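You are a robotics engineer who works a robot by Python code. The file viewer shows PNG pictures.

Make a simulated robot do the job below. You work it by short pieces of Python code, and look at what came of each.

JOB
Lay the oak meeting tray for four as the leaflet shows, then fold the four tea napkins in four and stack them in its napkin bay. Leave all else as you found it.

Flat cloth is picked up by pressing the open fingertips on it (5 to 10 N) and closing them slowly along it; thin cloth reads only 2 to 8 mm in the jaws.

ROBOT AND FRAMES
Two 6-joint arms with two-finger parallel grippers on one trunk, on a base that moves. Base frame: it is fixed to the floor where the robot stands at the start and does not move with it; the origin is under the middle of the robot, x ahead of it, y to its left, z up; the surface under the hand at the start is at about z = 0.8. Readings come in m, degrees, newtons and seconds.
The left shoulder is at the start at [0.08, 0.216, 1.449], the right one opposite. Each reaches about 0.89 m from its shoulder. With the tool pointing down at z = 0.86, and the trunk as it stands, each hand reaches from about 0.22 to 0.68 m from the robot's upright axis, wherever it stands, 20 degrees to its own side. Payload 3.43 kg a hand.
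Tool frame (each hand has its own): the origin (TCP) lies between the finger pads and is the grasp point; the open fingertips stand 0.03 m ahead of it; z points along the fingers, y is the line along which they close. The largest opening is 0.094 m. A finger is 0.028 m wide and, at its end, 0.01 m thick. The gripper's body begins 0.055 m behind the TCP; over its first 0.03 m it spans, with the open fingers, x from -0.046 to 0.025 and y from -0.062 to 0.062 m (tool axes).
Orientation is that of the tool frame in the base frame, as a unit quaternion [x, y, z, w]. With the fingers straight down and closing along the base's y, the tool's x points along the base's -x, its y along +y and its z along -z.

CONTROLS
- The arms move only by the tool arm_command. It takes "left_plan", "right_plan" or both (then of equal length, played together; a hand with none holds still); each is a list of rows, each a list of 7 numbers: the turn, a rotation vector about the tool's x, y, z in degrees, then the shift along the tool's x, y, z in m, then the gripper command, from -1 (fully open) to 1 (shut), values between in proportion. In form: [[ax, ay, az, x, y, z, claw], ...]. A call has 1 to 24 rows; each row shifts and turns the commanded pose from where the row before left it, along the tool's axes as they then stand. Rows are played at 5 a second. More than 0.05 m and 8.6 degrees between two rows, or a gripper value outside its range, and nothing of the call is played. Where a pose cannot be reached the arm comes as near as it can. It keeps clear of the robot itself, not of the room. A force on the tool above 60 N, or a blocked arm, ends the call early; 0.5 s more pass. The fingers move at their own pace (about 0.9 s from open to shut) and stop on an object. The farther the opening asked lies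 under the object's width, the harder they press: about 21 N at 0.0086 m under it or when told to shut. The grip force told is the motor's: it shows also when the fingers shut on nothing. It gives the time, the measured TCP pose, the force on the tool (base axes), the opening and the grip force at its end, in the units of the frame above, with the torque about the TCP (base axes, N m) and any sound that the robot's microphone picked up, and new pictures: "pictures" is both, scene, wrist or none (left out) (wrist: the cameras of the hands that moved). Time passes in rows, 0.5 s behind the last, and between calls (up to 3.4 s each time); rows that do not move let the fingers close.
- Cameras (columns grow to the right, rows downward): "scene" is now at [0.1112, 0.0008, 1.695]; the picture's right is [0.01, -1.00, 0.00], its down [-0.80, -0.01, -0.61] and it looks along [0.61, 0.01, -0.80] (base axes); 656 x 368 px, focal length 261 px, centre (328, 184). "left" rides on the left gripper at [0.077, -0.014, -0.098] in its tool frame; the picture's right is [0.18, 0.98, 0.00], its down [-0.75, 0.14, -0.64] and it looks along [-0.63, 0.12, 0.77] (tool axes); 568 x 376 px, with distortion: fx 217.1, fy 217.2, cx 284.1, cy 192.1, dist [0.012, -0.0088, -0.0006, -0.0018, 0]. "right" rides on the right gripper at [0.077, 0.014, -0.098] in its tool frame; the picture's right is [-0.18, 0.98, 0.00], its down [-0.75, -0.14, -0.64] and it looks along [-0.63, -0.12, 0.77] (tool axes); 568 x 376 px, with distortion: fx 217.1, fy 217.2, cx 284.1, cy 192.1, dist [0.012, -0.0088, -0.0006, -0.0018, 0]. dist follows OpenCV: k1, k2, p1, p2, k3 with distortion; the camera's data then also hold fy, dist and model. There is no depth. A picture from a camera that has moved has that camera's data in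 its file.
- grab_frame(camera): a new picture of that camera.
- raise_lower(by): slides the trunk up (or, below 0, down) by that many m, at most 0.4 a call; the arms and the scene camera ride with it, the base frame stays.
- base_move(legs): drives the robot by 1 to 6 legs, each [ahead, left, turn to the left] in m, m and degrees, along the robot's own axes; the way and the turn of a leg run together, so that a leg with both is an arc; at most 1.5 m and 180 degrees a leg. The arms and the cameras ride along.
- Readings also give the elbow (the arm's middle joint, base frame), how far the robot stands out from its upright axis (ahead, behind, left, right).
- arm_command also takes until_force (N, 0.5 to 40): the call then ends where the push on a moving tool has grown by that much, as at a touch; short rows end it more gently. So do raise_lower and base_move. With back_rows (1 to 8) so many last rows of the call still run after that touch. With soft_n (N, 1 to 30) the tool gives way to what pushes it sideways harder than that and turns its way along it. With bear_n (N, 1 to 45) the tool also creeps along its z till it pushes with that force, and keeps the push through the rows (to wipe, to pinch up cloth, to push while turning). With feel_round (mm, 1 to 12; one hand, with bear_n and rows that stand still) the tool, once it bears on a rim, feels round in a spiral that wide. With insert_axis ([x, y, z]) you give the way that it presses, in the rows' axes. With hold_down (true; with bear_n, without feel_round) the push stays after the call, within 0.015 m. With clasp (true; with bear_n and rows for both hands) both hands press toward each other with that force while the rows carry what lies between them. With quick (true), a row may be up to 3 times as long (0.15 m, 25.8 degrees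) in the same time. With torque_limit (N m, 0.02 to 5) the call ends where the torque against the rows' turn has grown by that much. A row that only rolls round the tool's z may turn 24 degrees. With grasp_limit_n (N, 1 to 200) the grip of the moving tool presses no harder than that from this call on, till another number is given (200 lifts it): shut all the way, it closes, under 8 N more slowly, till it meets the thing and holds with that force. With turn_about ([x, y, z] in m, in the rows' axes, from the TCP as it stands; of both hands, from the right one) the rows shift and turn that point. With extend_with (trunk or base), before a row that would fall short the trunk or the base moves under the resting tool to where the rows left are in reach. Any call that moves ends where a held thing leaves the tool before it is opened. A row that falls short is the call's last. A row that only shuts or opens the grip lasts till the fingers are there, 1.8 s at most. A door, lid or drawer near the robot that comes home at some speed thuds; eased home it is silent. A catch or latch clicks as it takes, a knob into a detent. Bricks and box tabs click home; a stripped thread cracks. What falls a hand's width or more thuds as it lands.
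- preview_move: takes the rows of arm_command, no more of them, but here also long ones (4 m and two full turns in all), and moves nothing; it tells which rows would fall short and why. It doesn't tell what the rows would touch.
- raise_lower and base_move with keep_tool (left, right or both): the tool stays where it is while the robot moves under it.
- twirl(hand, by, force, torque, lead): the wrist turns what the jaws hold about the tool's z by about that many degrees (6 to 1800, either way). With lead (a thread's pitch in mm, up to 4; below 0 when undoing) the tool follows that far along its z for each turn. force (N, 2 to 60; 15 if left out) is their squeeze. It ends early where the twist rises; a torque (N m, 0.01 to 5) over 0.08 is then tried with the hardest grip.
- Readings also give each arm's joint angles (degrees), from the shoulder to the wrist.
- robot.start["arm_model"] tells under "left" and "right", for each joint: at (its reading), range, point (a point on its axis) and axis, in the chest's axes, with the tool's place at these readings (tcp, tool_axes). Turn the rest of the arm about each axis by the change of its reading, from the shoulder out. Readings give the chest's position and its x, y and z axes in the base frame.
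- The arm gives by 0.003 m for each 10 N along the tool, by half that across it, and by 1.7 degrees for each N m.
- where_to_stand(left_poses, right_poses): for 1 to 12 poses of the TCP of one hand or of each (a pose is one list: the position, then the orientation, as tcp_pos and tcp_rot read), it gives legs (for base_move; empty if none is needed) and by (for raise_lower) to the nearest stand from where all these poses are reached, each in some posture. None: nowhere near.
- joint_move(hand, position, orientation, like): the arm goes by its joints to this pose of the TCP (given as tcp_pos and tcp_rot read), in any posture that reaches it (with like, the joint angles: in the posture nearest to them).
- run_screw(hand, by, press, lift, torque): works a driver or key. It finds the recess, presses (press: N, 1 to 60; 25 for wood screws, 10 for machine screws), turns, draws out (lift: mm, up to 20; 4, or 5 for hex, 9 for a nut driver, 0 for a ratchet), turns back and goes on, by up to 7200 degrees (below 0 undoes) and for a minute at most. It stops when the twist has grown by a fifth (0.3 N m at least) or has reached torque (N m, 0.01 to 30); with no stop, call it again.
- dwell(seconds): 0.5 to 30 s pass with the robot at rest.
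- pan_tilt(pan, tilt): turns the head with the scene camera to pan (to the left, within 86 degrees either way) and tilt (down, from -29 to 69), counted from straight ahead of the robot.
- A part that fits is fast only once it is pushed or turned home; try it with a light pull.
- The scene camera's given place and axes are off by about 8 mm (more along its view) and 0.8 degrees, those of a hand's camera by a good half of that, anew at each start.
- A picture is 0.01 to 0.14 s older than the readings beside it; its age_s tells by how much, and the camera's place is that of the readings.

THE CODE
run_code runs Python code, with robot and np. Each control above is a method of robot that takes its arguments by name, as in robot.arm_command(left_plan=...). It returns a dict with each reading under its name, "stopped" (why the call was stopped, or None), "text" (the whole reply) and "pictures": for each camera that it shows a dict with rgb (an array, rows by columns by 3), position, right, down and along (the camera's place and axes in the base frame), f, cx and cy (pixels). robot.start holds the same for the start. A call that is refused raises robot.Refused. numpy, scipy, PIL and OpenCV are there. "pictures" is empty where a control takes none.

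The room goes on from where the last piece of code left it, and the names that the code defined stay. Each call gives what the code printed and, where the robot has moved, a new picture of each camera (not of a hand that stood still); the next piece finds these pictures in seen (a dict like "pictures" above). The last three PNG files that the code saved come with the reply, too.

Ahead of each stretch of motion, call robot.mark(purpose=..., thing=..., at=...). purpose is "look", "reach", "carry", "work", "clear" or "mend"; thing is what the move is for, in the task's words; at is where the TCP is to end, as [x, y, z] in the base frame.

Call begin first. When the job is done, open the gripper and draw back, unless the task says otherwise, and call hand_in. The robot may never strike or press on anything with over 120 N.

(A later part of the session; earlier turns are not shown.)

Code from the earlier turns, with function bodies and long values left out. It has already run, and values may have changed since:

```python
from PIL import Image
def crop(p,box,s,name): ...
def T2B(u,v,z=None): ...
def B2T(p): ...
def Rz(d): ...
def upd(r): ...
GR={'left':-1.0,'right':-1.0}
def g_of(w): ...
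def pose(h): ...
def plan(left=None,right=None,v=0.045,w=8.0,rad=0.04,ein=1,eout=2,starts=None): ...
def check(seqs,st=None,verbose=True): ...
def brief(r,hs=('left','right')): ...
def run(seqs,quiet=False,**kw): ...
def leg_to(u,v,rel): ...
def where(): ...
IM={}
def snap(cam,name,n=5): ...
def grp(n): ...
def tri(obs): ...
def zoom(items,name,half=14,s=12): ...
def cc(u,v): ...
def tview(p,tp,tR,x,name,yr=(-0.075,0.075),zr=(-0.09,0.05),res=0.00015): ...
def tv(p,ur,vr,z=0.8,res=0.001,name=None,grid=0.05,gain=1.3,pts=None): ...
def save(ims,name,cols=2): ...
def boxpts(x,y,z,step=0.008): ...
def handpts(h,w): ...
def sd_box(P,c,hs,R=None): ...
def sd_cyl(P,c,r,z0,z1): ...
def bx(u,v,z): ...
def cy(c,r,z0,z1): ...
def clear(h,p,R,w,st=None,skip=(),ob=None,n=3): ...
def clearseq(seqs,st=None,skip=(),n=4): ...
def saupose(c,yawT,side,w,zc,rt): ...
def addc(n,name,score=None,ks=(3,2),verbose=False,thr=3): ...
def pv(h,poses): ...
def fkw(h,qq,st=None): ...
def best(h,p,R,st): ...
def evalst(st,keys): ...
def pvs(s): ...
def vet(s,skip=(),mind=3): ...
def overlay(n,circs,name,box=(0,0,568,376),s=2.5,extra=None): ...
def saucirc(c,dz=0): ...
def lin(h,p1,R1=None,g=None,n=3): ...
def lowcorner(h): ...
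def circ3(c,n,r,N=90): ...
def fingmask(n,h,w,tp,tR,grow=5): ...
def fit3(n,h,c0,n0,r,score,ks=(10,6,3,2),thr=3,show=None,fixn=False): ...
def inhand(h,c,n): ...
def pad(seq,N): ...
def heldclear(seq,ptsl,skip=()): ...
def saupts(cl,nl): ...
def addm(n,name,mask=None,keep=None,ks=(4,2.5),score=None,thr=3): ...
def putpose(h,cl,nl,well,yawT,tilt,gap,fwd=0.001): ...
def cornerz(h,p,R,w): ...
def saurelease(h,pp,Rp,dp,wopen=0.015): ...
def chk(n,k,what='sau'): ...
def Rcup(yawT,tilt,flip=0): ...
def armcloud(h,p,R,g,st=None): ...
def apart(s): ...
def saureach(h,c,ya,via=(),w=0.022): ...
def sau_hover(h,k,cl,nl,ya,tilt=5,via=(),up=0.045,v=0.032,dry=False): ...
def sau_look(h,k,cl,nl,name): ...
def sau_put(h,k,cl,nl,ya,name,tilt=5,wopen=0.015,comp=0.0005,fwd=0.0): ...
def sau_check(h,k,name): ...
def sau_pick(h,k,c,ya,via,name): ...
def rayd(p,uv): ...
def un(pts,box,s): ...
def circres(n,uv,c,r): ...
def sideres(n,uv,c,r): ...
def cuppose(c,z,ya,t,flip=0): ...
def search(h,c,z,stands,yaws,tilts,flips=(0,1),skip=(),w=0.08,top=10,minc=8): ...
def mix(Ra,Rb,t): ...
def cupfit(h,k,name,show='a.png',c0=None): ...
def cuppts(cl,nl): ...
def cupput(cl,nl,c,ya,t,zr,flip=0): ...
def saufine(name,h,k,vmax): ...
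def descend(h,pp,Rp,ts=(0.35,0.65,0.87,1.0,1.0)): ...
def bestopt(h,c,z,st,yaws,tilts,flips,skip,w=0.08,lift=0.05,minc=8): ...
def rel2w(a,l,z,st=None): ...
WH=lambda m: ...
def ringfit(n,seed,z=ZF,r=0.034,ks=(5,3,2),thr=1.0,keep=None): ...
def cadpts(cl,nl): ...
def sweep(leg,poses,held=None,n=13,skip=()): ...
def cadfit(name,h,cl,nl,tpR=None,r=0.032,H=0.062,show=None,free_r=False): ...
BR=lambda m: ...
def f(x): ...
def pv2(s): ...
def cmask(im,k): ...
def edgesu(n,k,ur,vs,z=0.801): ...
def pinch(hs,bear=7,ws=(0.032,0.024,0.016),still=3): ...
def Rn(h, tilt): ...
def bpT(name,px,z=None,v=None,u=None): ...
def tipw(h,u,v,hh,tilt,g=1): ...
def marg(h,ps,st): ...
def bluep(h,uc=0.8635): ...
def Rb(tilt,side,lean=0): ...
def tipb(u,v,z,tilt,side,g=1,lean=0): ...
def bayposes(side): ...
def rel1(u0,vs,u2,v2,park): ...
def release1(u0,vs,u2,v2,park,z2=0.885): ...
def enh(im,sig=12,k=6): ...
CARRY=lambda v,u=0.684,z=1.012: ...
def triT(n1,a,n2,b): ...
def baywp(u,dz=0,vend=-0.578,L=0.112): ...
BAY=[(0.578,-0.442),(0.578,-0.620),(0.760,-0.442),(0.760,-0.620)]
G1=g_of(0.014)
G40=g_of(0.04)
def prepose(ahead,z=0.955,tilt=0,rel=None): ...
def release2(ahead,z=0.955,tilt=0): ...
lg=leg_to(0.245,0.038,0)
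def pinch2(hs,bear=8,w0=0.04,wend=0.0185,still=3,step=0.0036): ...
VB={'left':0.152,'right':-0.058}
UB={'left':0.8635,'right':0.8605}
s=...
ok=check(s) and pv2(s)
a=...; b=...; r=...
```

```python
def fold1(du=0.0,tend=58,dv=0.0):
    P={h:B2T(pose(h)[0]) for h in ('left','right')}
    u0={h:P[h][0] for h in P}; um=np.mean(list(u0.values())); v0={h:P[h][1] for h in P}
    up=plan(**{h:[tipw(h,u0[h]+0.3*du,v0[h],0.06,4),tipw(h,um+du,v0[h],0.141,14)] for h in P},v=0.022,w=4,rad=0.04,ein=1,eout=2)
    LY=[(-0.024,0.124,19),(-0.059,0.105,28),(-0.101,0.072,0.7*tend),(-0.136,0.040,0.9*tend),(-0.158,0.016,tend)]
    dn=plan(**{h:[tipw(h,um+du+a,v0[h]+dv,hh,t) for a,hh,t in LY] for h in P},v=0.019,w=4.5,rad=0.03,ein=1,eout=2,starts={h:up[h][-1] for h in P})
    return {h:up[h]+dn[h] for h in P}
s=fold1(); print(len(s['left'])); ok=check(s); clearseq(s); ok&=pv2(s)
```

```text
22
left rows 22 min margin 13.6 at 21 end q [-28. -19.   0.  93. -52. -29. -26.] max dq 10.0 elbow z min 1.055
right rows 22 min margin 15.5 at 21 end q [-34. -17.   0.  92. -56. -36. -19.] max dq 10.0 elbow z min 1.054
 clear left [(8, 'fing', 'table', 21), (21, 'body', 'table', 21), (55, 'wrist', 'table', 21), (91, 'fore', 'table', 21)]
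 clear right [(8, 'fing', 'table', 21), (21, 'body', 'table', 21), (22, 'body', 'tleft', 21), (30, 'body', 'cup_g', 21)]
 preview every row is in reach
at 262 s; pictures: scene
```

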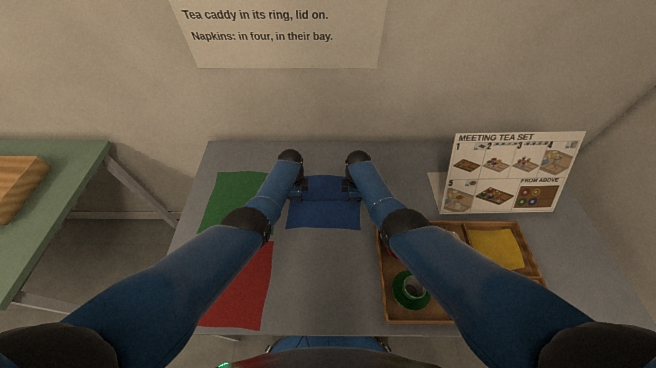

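```python
def fold1(du=0.0,tend=58,dv=0.0):
    P={h:B2T(pose(h)[0]) for h in ('left','right')}
    u0={h:P[h][0] for h in P}; um=np.mean(list(u0.values())); v0={h:P[h][1] for h in P}
    up=plan(**{h:[tipw(h,u0[h]+0.3*du,v0[h]+0.2*dv,0.06,4),tipw(h,um+du,v0[h]+dv,0.141,14)] for h in P},v=0.022,w=4,rad=0.04,ein=1,eout=2)
    LY=[(-0.024,0.124,19),(-0.059,0.105,28),(-0.101,0.072,0.7*tend),(-0.136,0.040,0.9*tend),(-0.158,0.016,tend)]
    dn=plan(**{h:[tipw(h,um+du+a,v0[h]+dv,hh,t) for a,hh,t in LY] for h in P},v=0.019,w=4.5,rad=0.03,ein=1,eout=2,starts={h:up[h][-1] for h in P})
    return {h:up[h]+dn[h] for h in P}
s=fold1(dv=0.008); ok=check(s); clearseq(s); ok&=pv2(s)
if ok:
    robot.mark(purpose='work',thing='blue napkin (first fold)',at=[float(x) for x in s['left'][-1][0]])
    r=run(s)
    snap('scene','p18',3); snap('left','pl18',3); snap('right','pr18',3)
    tv('p18',(0.62,0.90),(-0.13,0.24),0.802,0.0005,name='a.png')
    crop(np.clip(IM['pl18']['rgb']*1.6,0,255).astype(np.uint8),(220,40,420,220),5,'b.png')
    crop(np.clip(IM['pr18']['rgb']*1.6,0,255).astype(np.uint8),(150,40,350,220),5,'c.png')
```

```text
left rows 22 min margin 13.1 at 21 end q [-26. -20.   0.  94. -51. -28. -29.] max dq 10.0 elbow z min 1.055
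right rows 22 min margin 16.2 at 21 end q [-36. -17.   0.  91. -57. -37. -18.] max dq 10.0 elbow z min 1.054
 clear left [(8, 'fing', 'table', 21), (21, 'body', 'table', 21), (55, 'wrist', 'table', 21), (91, 'fore', 'table', 21)]
 clear right [(8, 'fing', 'table', 21), (21, 'body', 'table', 21), (22, 'body', 'tleft', 21), (36, 'body', 'sau_g', 21)]
 preview every row is in reach
left T [0.6785 0.1613 0.8269] F [2.4, 0.4, 1.5] w 0.0021 gf 3.9 q [-26.1, -20.0, 0.0, 92.9, -51.9, -27.5, -26.9]
right T [ 0.678  -0.0473  0.8271] F [0.7, 0.3, 0.7] w 0.0021 gf 7.7 q [-36.5, -16.9, 0.0, 90.9, -56.9, -37.5, -17.1]
t 266.5 stopped: None chest z 1.4182 ["left joints allow a turn about the tool's z of: [140.0, -200.0]", "right joints allow a turn about the tool's z of: [190.0, -150.0]"]
at 266 s; pictures: scene, right, left, a.png, b.png, c.png
```

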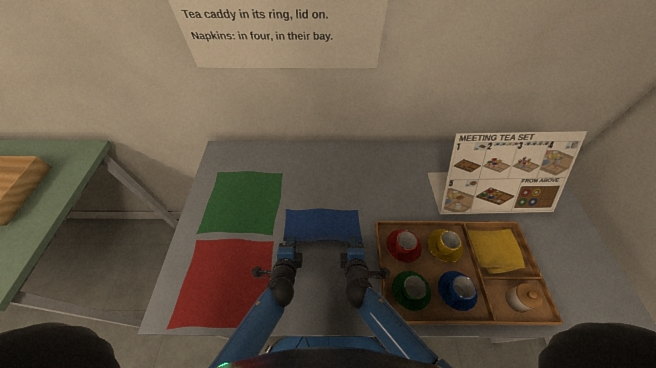

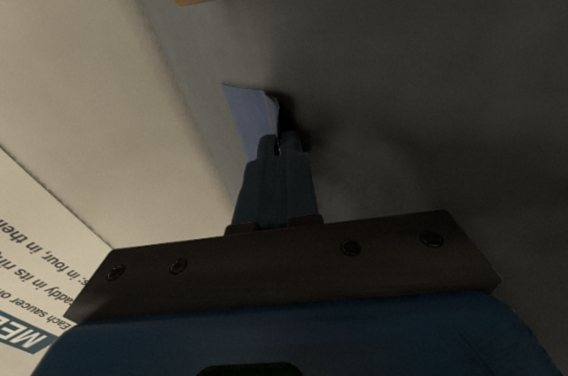

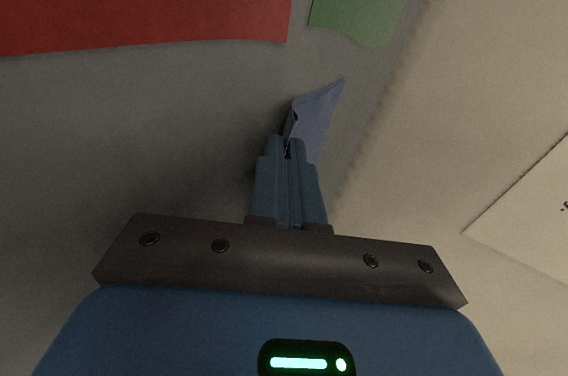

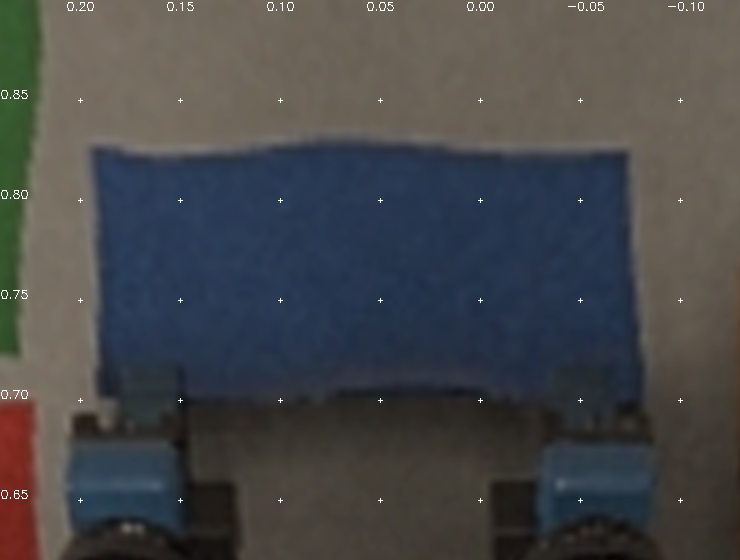

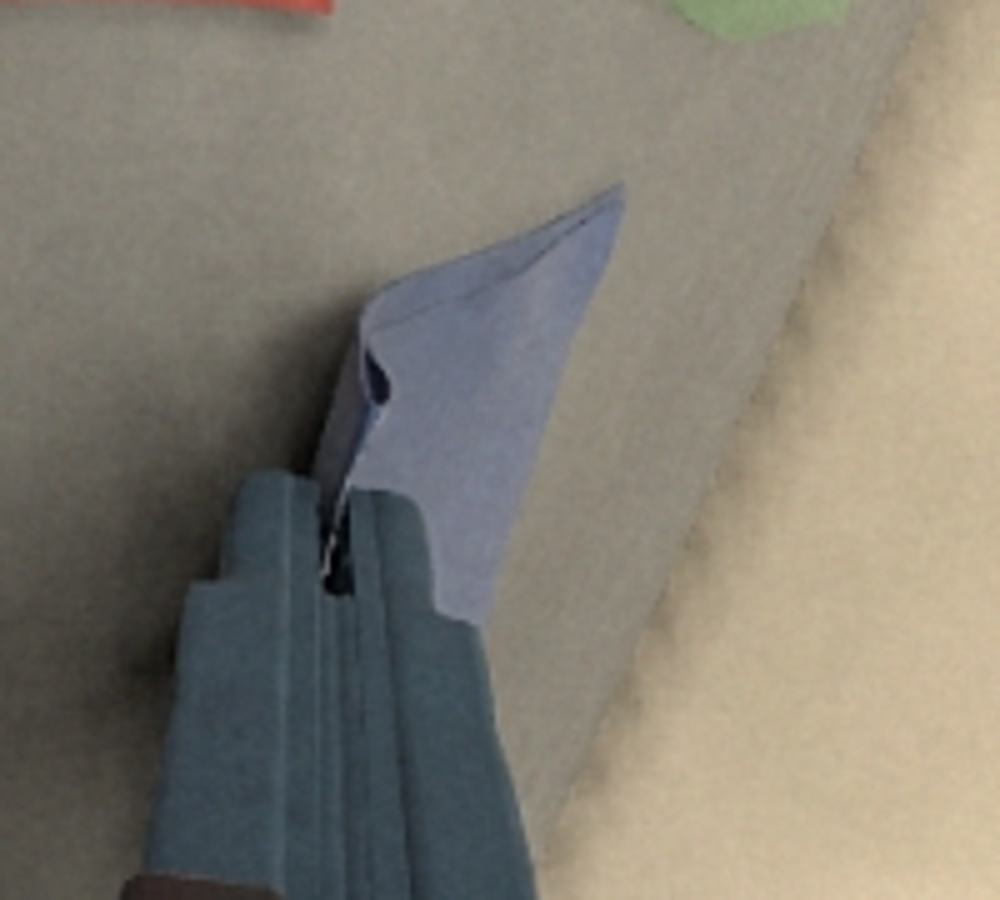

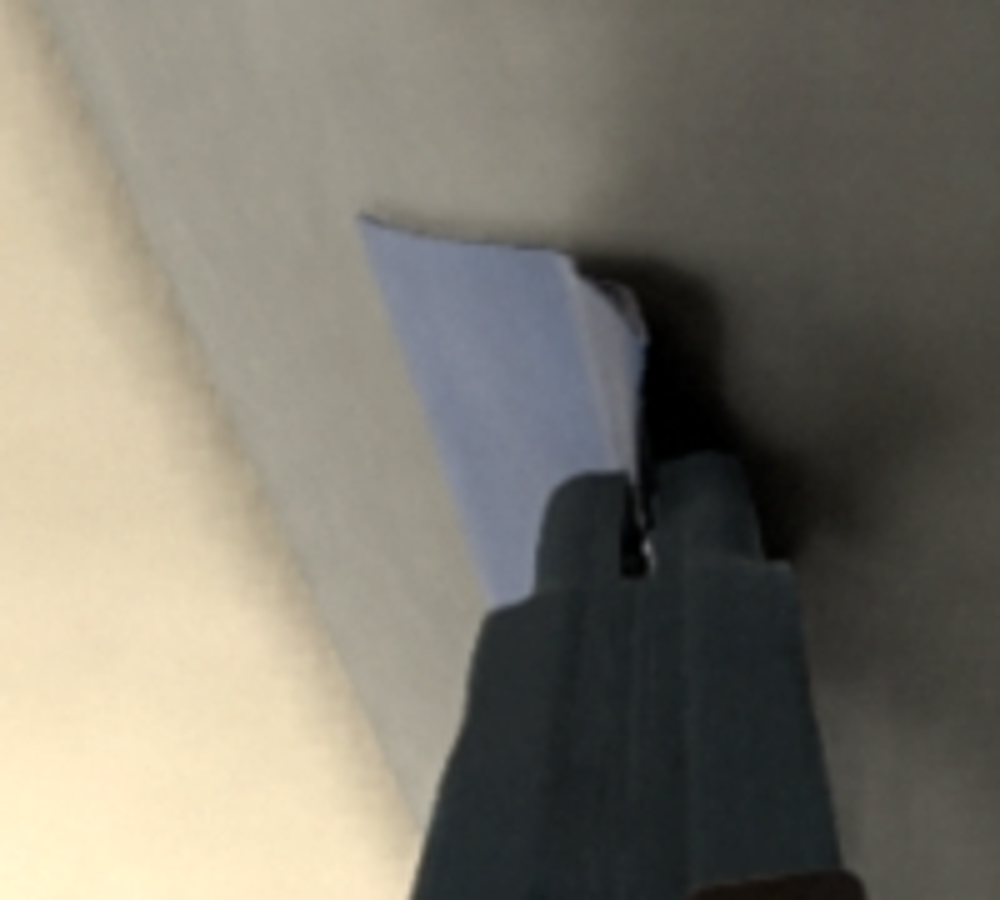

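```python
G60=g_of(0.052)
def release1(u2,v2,park,z2=0.88,g2=G60):
    pre={}; 
    for h,sg in (('left',1),('right',-1)):
        p,R=pose(h); t=B2T(p+0.03*R[:,2]); tilt=np.degrees(np.arccos(-R[2,2])); v=t[1]+0.0015*sg; u0=t[0]
        a=tipw(h,u0-0.002,v,0.0165,tilt,1)
        pre[h]=[a,a[:2]+(G1,),tipw(h,u0-0.012,v,0.020,tilt-1,G1),tipw(h,u0-0.026,v,0.029,tilt-4,G1)]
        if h=='left': wl=[tipw(h,u0-0.03,v+0.008,0.065,tilt-18,G1),park]
        else: wr=[tipw(h,u0-0.028,v+0.005,0.06,tilt-18,G1),(T2B(u2,v2,z2),Rb(0,1),g2)]
    s=plan(left=wl,right=wr,v=0.03,w=8.3,rad=0.02,ein=0,eout=2,starts={h:pre[h][-1] for h in pre})
    return {h:pre[h]+s[h] for h in pre}
s=release1(0.757,0.057,(T2B(0.70,0.27,0.96),Rn('left',15),G40))
print(len(s['left'])); ok=check(s); clearseq(s); apart(s); ok&=pv2(s)
if ok:
    robot.mark(purpose='reach',thing='blue napkin (second fold)',at=[float(x) for x in T2B(0.757,0.057,0.833)])
    r=run(s)
    snap('scene','p19',4); snap('left','pl19',4); snap('right','pr19',6)
    b=tv('pr19',(0.64,0.88),(-0.11,0.23),0.803,0.0005,gain=1.6); c=tv('p19',(0.64,0.88),(-0.11,0.23),0.803,0.0005,gain=1.6);save([b,c],'a.png',2)
    crop(np.clip(IM['pr19']['rgb']*2.0,0,255).astype(np.uint8),(40,0,540,240),2.6,'b.png')
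```

```text
19
left rows 19 min margin 8.8 at 4 end q [   3.   -2.    0.  118.    1. -100.  -93.] max dq 10.0 elbow z min 1.054
right rows 19 min margin 12.2 at 3 end q [-28.  23.   0.  72.  -0. -94.  29.] max dq 16.0 elbow z min 1.054
 clear left [(2, 'fing', 'table', 1), (22, 'body', 'table', 0), (56, 'wrist', 'table', 0), (92, 'fore', 'table', 0)]
 clear right [(2, 'fing', 'table', 1), (23, 'body', 'table', 0), (24, 'body', 'tleft', 0), (35, 'body', 'cup_g', 2)]
 hands apart mm 74 at 10
 preview every row is in reach
left T [0.6997 0.2699 0.9598] F [0.7, -1.5, -2.8] w 0.0393 gf 0.1 q [2.9, -2.4, 0.0, 117.8, 0.6, -100.2, -93.3]
right T [0.7571 0.0561 0.8803] F [-0.3, -2.1, 0.1] w 0.0521 gf 0.1 q [-28.4, 22.4, 0.0, 72.2, -0.2, -94.3, 28.8]
t 271.2 stopped: None chest z 1.4182 ["left joints allow a turn about the tool's z of: [70.0, -260.0]", "right joints allow a turn about the tool's z of: [140.0, -200.0]"]
at 271 s; pictures: scene, right, left, a.png, b.png
```

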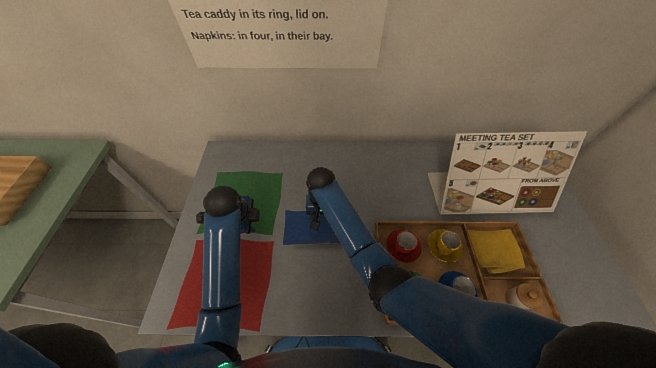

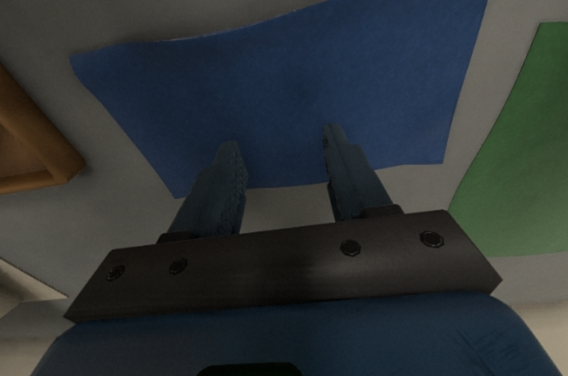

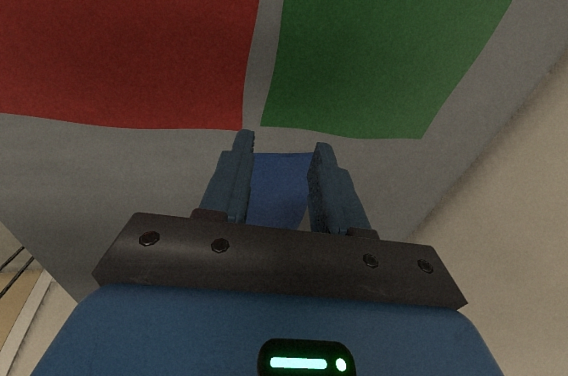

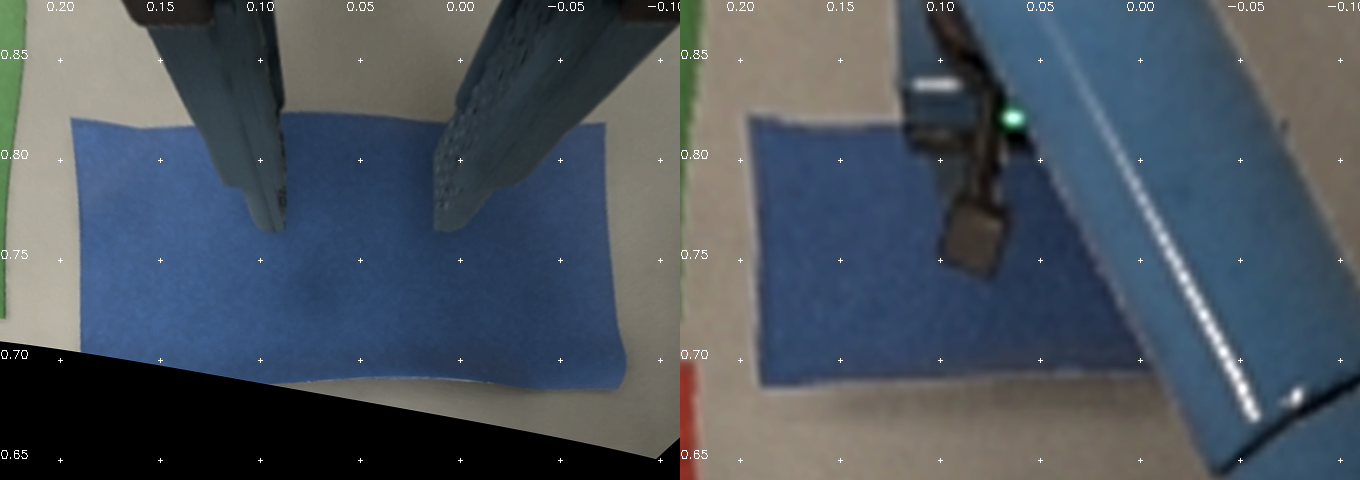

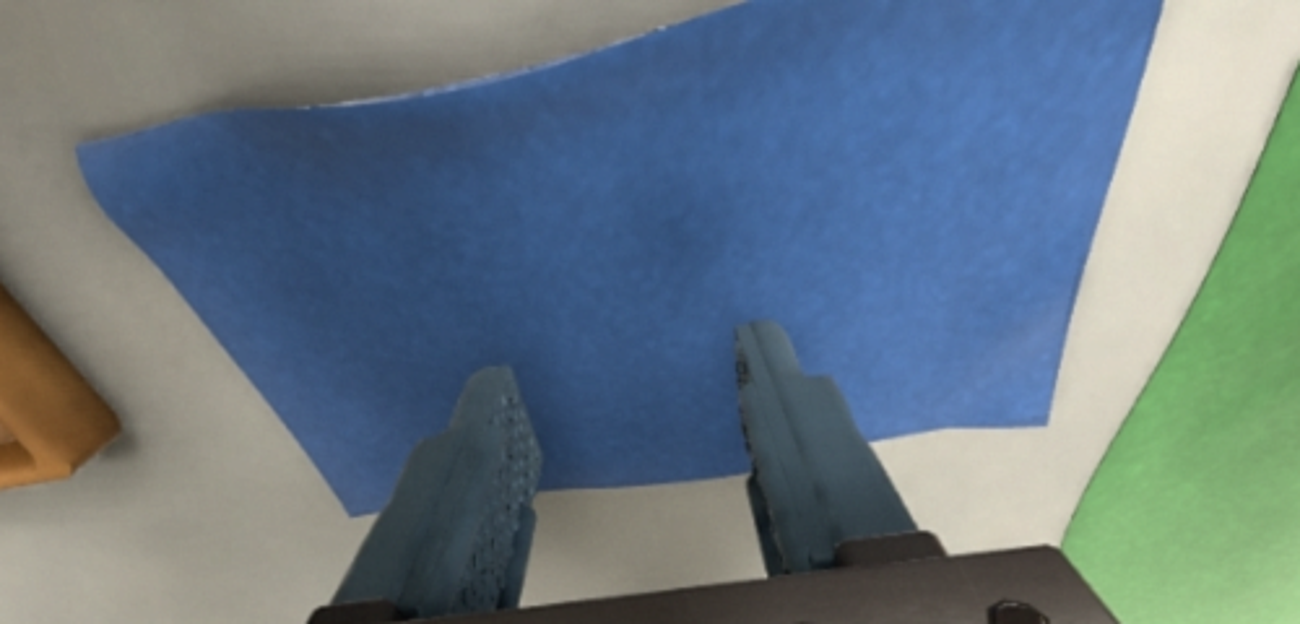

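```python
def pinchB(u,v,yaw=0,tag='q'):
    R=Rz(yaw)@Rb(0,1); pp=T2B(u,v,0.8335)
    r=run({'right':descend('right',pp,R,ts=(0.4,0.75,0.93,1.0))},quiet=True)
    robot.mark(purpose='work',thing=NAME+' napkin (second fold)',at=[float(x) for x in pp])
    r=pinch2(('right',),bear=9.5,w0=0.052,still=4,step=0.0034)
    snap('scene','p'+tag,3); snap('right','pr'+tag,6); snap('left','pl'+tag,4)
    ur=(round(u-0.12,2),round(u+0.12,2)); vr=(round(v-0.17,2),round(v+0.17,2))
    b=tv('pr'+tag,ur,vr,0.803,0.0005,gain=1.6); c=tv('p'+tag,ur,vr,0.803,0.0005,gain=1.6);save([b,c],'a.png',2)
NAME='blue'
pinchB(0.753,0.058,1,'20')
```

```text
right T [0.7537 0.0584 0.8312] F [-0.4, -0.6, 9.4] w 0.0105 gf 19.2 q [-28.7, 23.4, 0.0, 61.5, 0.2, -84.9, 28.1]
t 279.1 stopped: None chest z 1.4182 ["right joints allow a turn about the tool's z of: [140.0, -200.0]"]
at 279 s; pictures: scene, right, a.png
```

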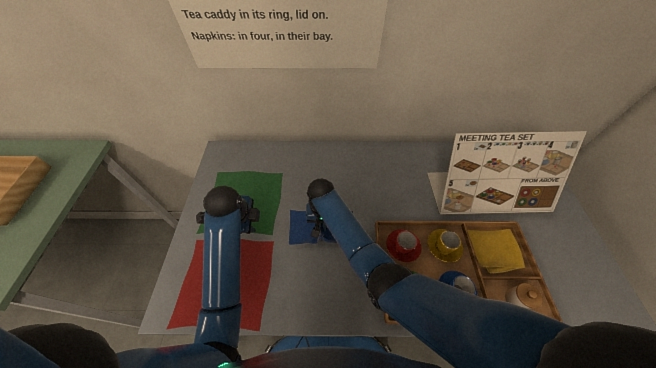

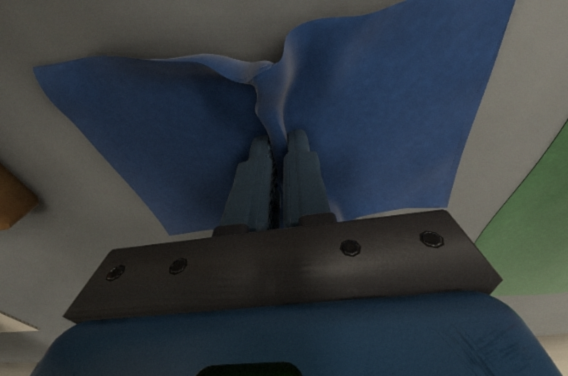

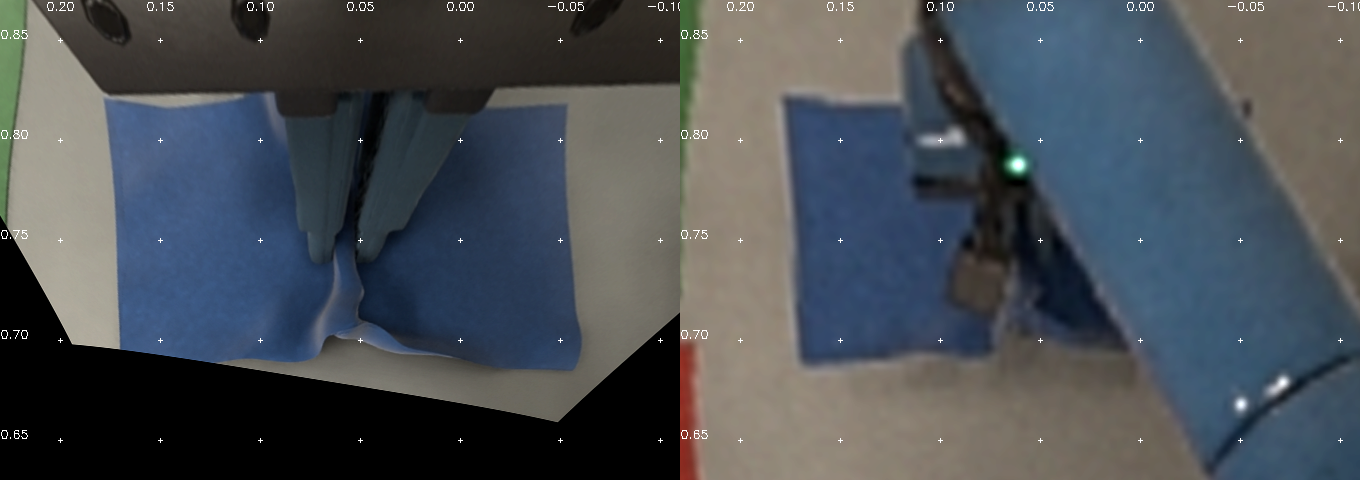

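```python
s=plan(right=[(T2B(0.753,0.058,0.872),Rb(2,1),1)],v=0.012,ein=1,eout=1)
r=run(s)
snap('scene','p21',3); snap('right','pr21',6); snap('left','pl21',6)
b=tv('pr21',(0.63,0.87),(-0.11,0.23),0.803,0.0005,gain=1.6); c=tv('p21',(0.63,0.87),(-0.11,0.23),0.803,0.0005,gain=1.6);save([b,c],'a.png',2)
crop(np.clip(IM['pr21']['rgb']*2.0,0,255).astype(np.uint8),(150,0,410,220),4,'b.png')
```

```text
right T [0.7525 0.0583 0.8662] F [-0.6, -0.8, -1.1] w 0.0105 gf 19.0 q [-28.2, 21.6, 0.0, 70.8, 1.5, -91.6, 28.8]
t 281.3 stopped: None chest z 1.4182 ["right joints allow a turn about the tool's z of: [140.0, -200.0]"]
at 281 s; pictures: scene, right, a.png, b.png
```

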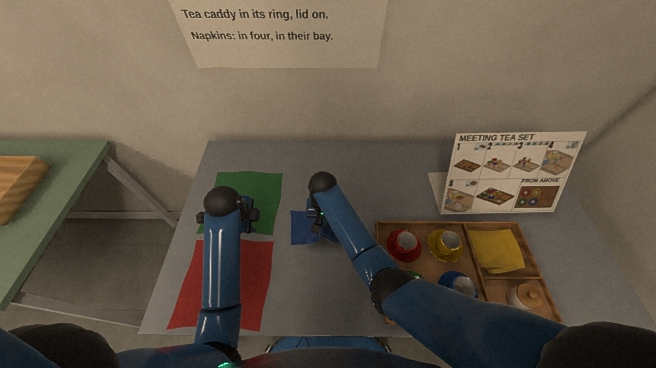

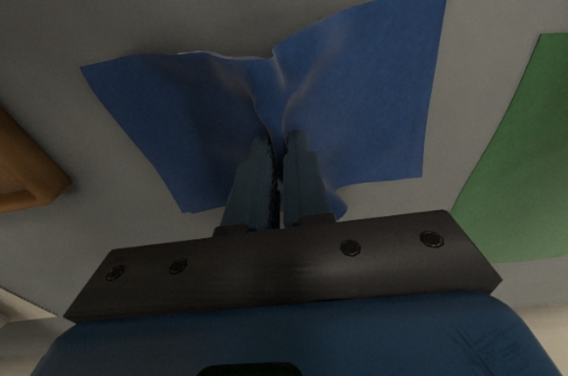

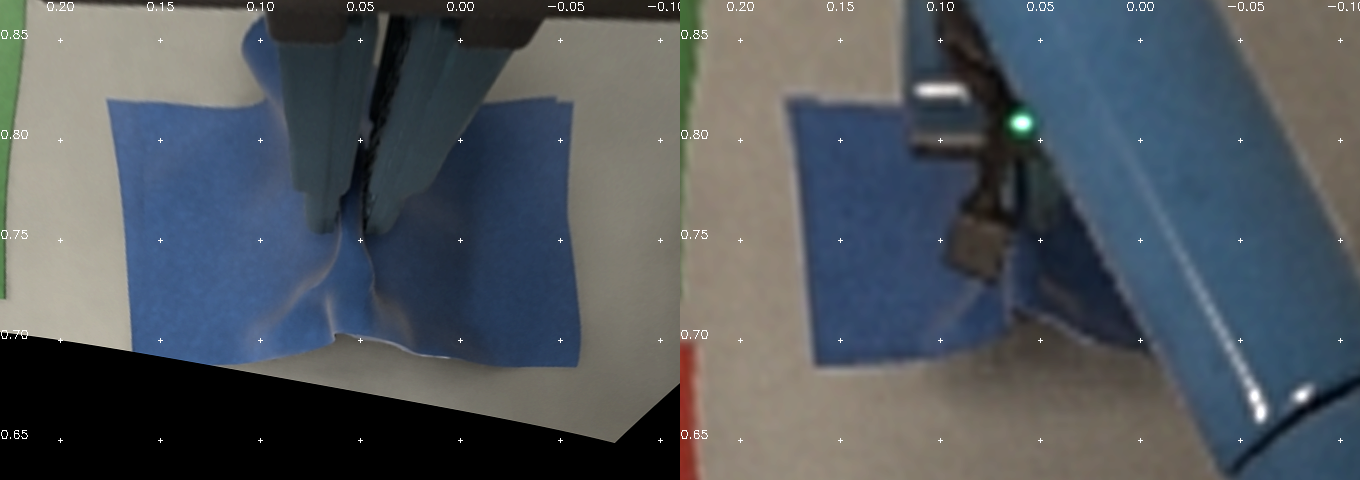

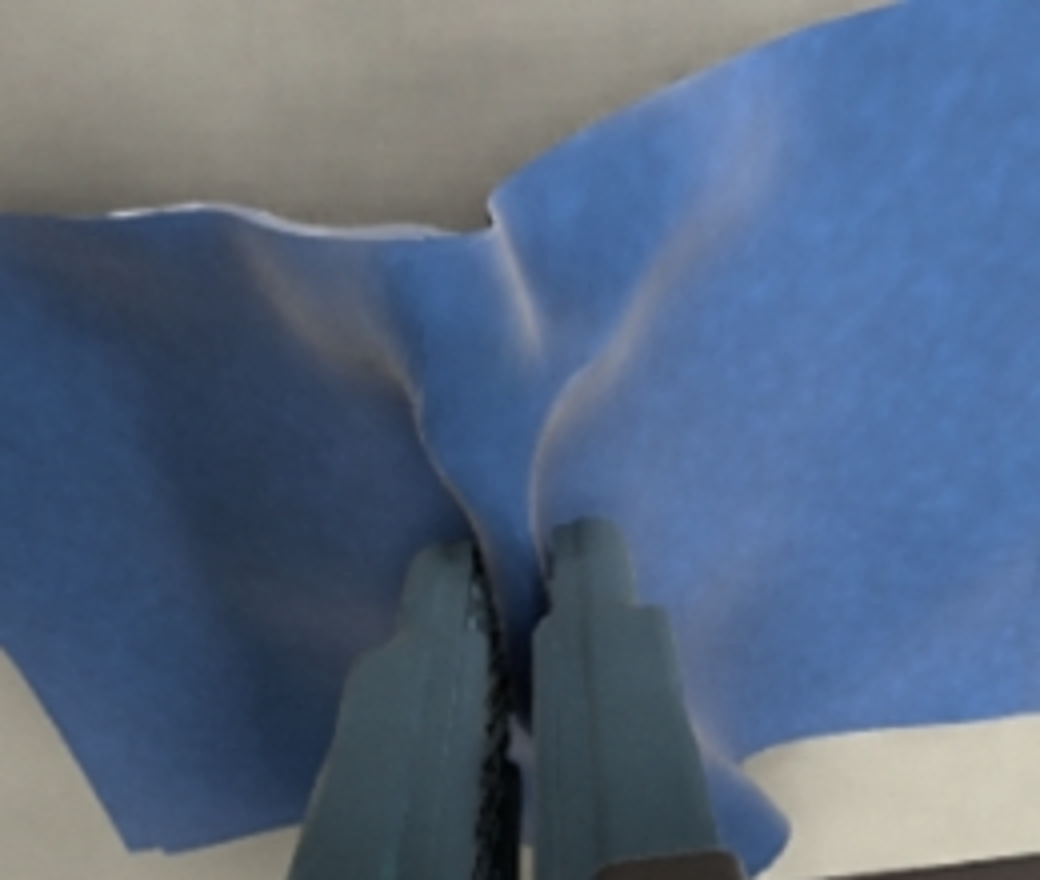

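```python
snap('left','pl21',12); snap('right','pr21',12)
ims=[np.array(Image.fromarray(np.clip(IM[n]['rgb']*2.2,0,255).astype(np.uint8)).crop((235,135,335,235)).resize((500,500),Image.BICUBIC)) for n in ('pl19','pl20','pl21')]
save(ims,'a.png',3)
e=enh(IM['pr21']['rgb'],3,8); crop(e,(60,0,470,240),3,'b.png')
```

```text
at 281 s; pictures: a.png, b.png
```

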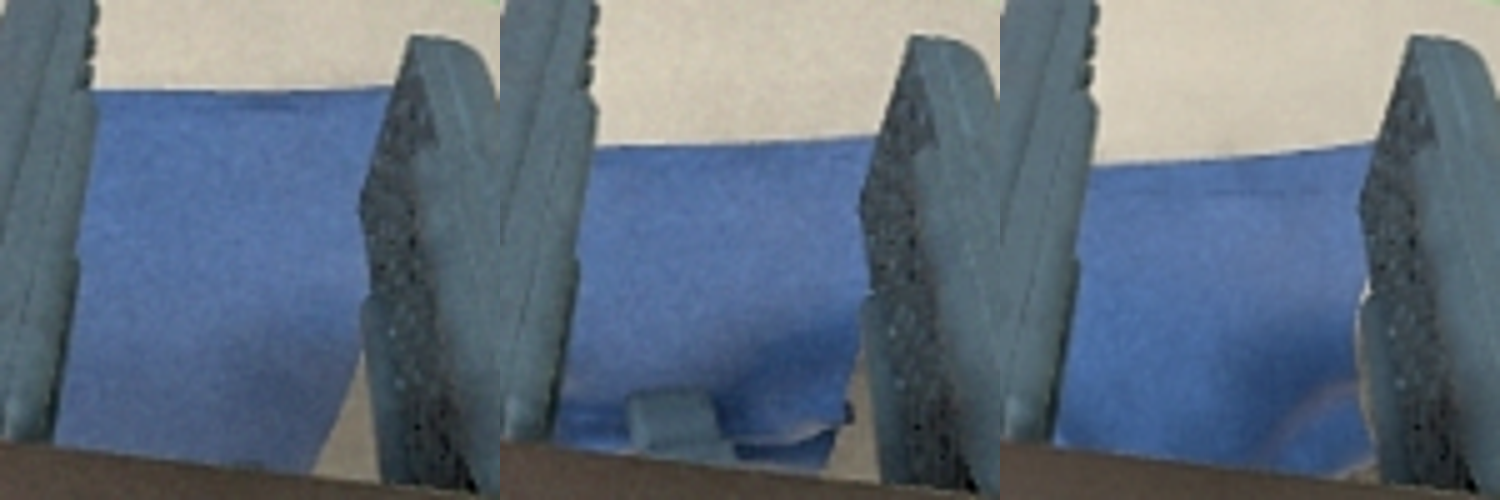

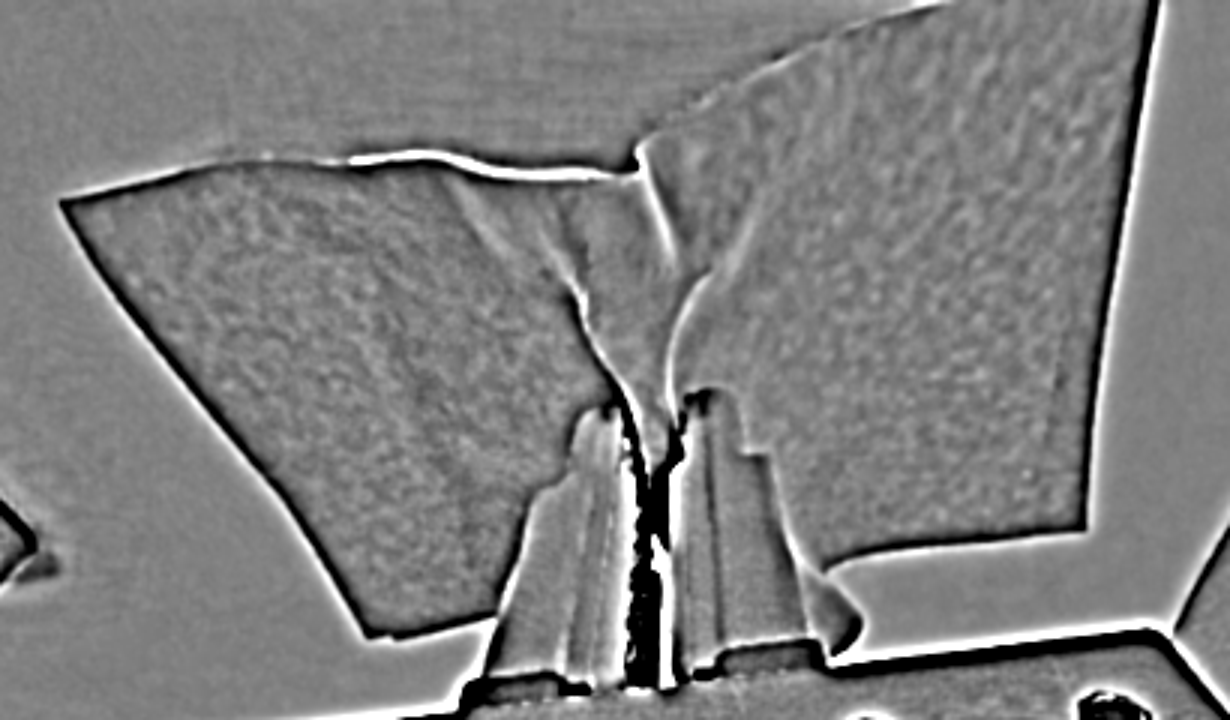

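```python
robot.mark(purpose='mend',thing='blue napkin (lower layer not held)',at=[float(x) for x in T2B(0.753,0.058,0.832)])
s=plan(right=[(T2B(0.753,0.058,0.833),Rz(1)@Rb(0,1),1)],v=0.012,ein=1,eout=2)
r=run(s,quiet=True)
ws=(0.0145,0.018,0.0215,0.025,0.0285,0.032,0.0355)
rows=[[0,0,0,0,0,0,1]]*3+[[0,0,0,0,0,0,g_of(w)] for w in ws]
r=upd(robot.arm_command(right_plan=rows,bear_n=9)); GR['right']=g_of(ws[-1]); brief(r,('right',))
def look(tag,u,v):
    snap('scene','p'+tag,3); snap('right','pr'+tag,8); snap('left','pl'+tag,8)
    ur=(round(u-0.12,2),round(u+0.12,2)); vr=(round(v-0.17,2),round(v+0.17,2))
    b=tv('pr'+tag,ur,vr,0.803,0.0005,gain=1.6); c=tv('p'+tag,ur,vr,0.803,0.0005,gain=1.6);save([b,c],'a.png',2)
    crop(np.clip(IM['pr'+tag]['rgb']*2.0,0,255).astype(np.uint8),(150,0,410,240),4,'b.png')
    crop(np.clip(IM['pl'+tag]['rgb']*2.0,0,255).astype(np.uint8),(180,120,360,240),5,'c.png')
look('22',0.753,0.058)
```

```text
right T [0.7532 0.0583 0.8312] F [-1.9, -0.7, 9.5] w 0.0355 gf 0.1 q [-28.8, 23.1, 0.0, 62.0, 0.0, -84.9, 28.6]
t 285.4 stopped: None chest z 1.4182 ["right joints allow a turn about the tool's z of: [140.0, -200.0]"]
at 285 s; pictures: scene, right, a.png, b.png, c.png
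```

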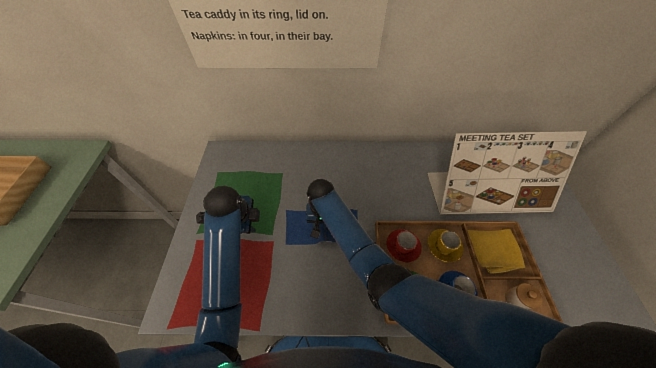

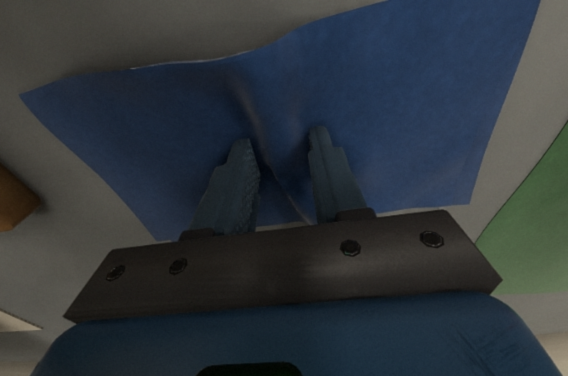

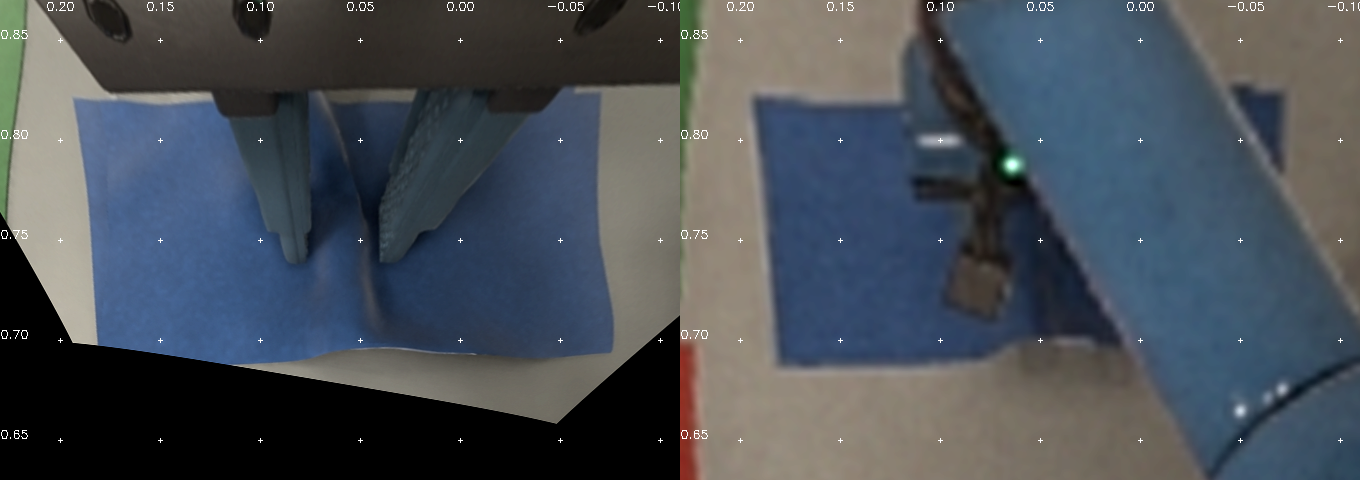

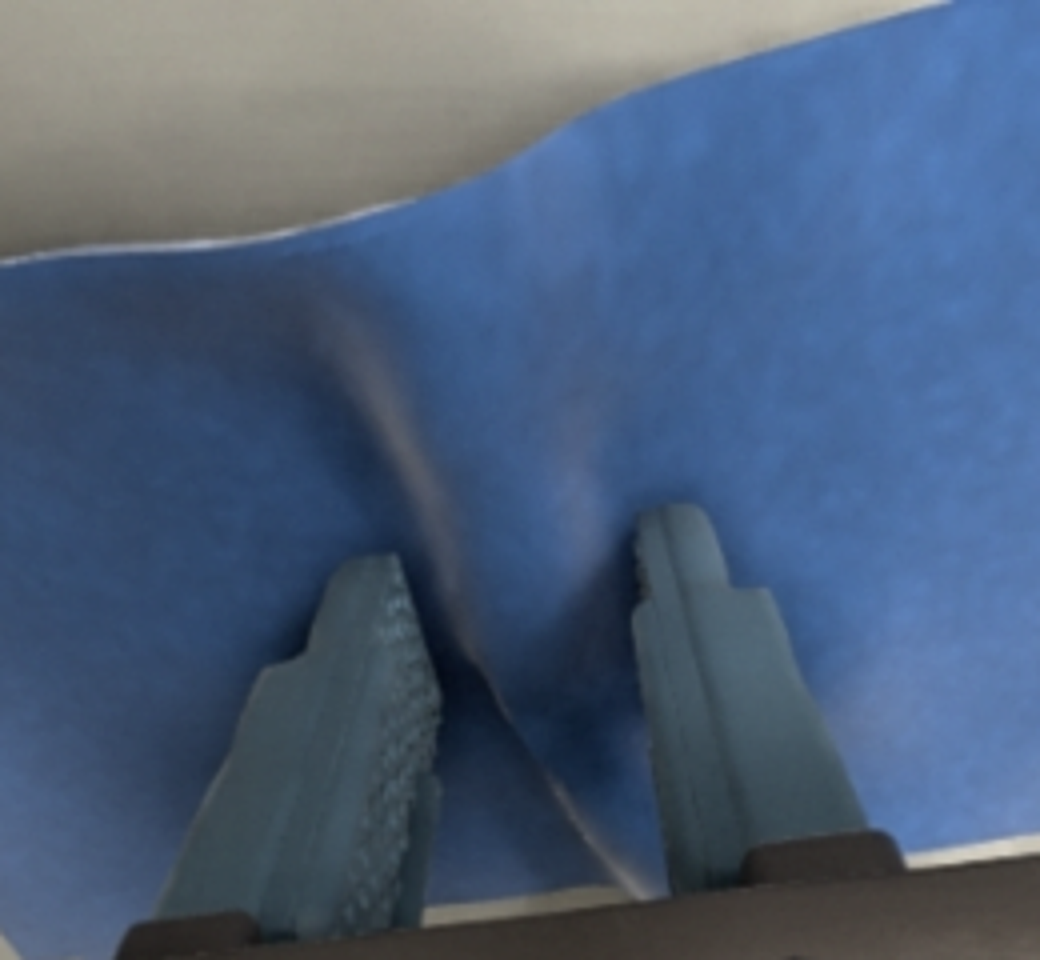

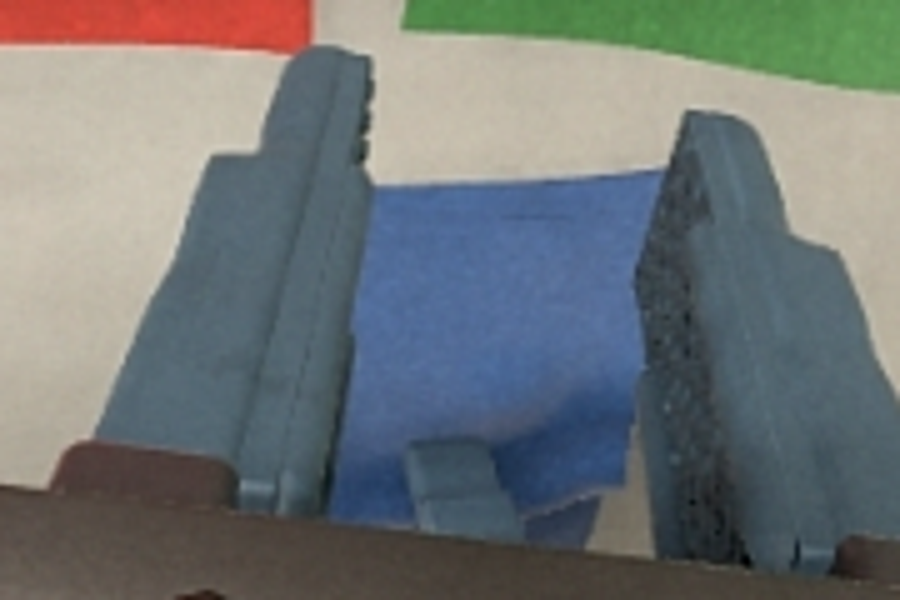

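```python
R0=Rz(1)@Rb(0,1); g53=g_of(0.053)
s={'right':[(T2B(0.754,0.058,0.840),R0,GR['right']),(T2B(0.755,0.058,0.846),R0,GR['right']),(T2B(0.755,0.058,0.846),R0,g53),(T2B(0.755,0.058,0.8375),R0,g53),(T2B(0.755,0.058,0.8335),R0,g53)]}
r=run(s)
robot.mark(purpose='work',thing='blue napkin (second fold)',at=[float(x) for x in T2B(0.755,0.058,0.831)])
r=pinch2(('right',),bear=9.5,w0=0.053,still=4,step=0.0034)
look('23',0.753,0.058)
```

```text
right T [0.7547 0.0574 0.8313] F [-1.8, 0.3, 4.2] w 0.0529 gf 0.3 q [-28.6, 23.5, 0.0, 61.5, 0.1, -85.1, 28.0]
t 287.1 stopped: None chest z 1.4183 ["right joints allow a turn about the tool's z of: [140.0, -200.0]"]
right T [0.7554 0.0585 0.8311] F [-0.7, -1.1, 10.1] w 0.0032 gf 4.7 q [-28.7, 23.9, 0.0, 60.9, -0.1, -84.7, 28.2]
t 295.6 stopped: None chest z 1.4183 ["right joints allow a turn about the tool's z of: [140.0, -200.0]"]
at 296 s; pictures: scene, right, a.png, b.png, c.png
```

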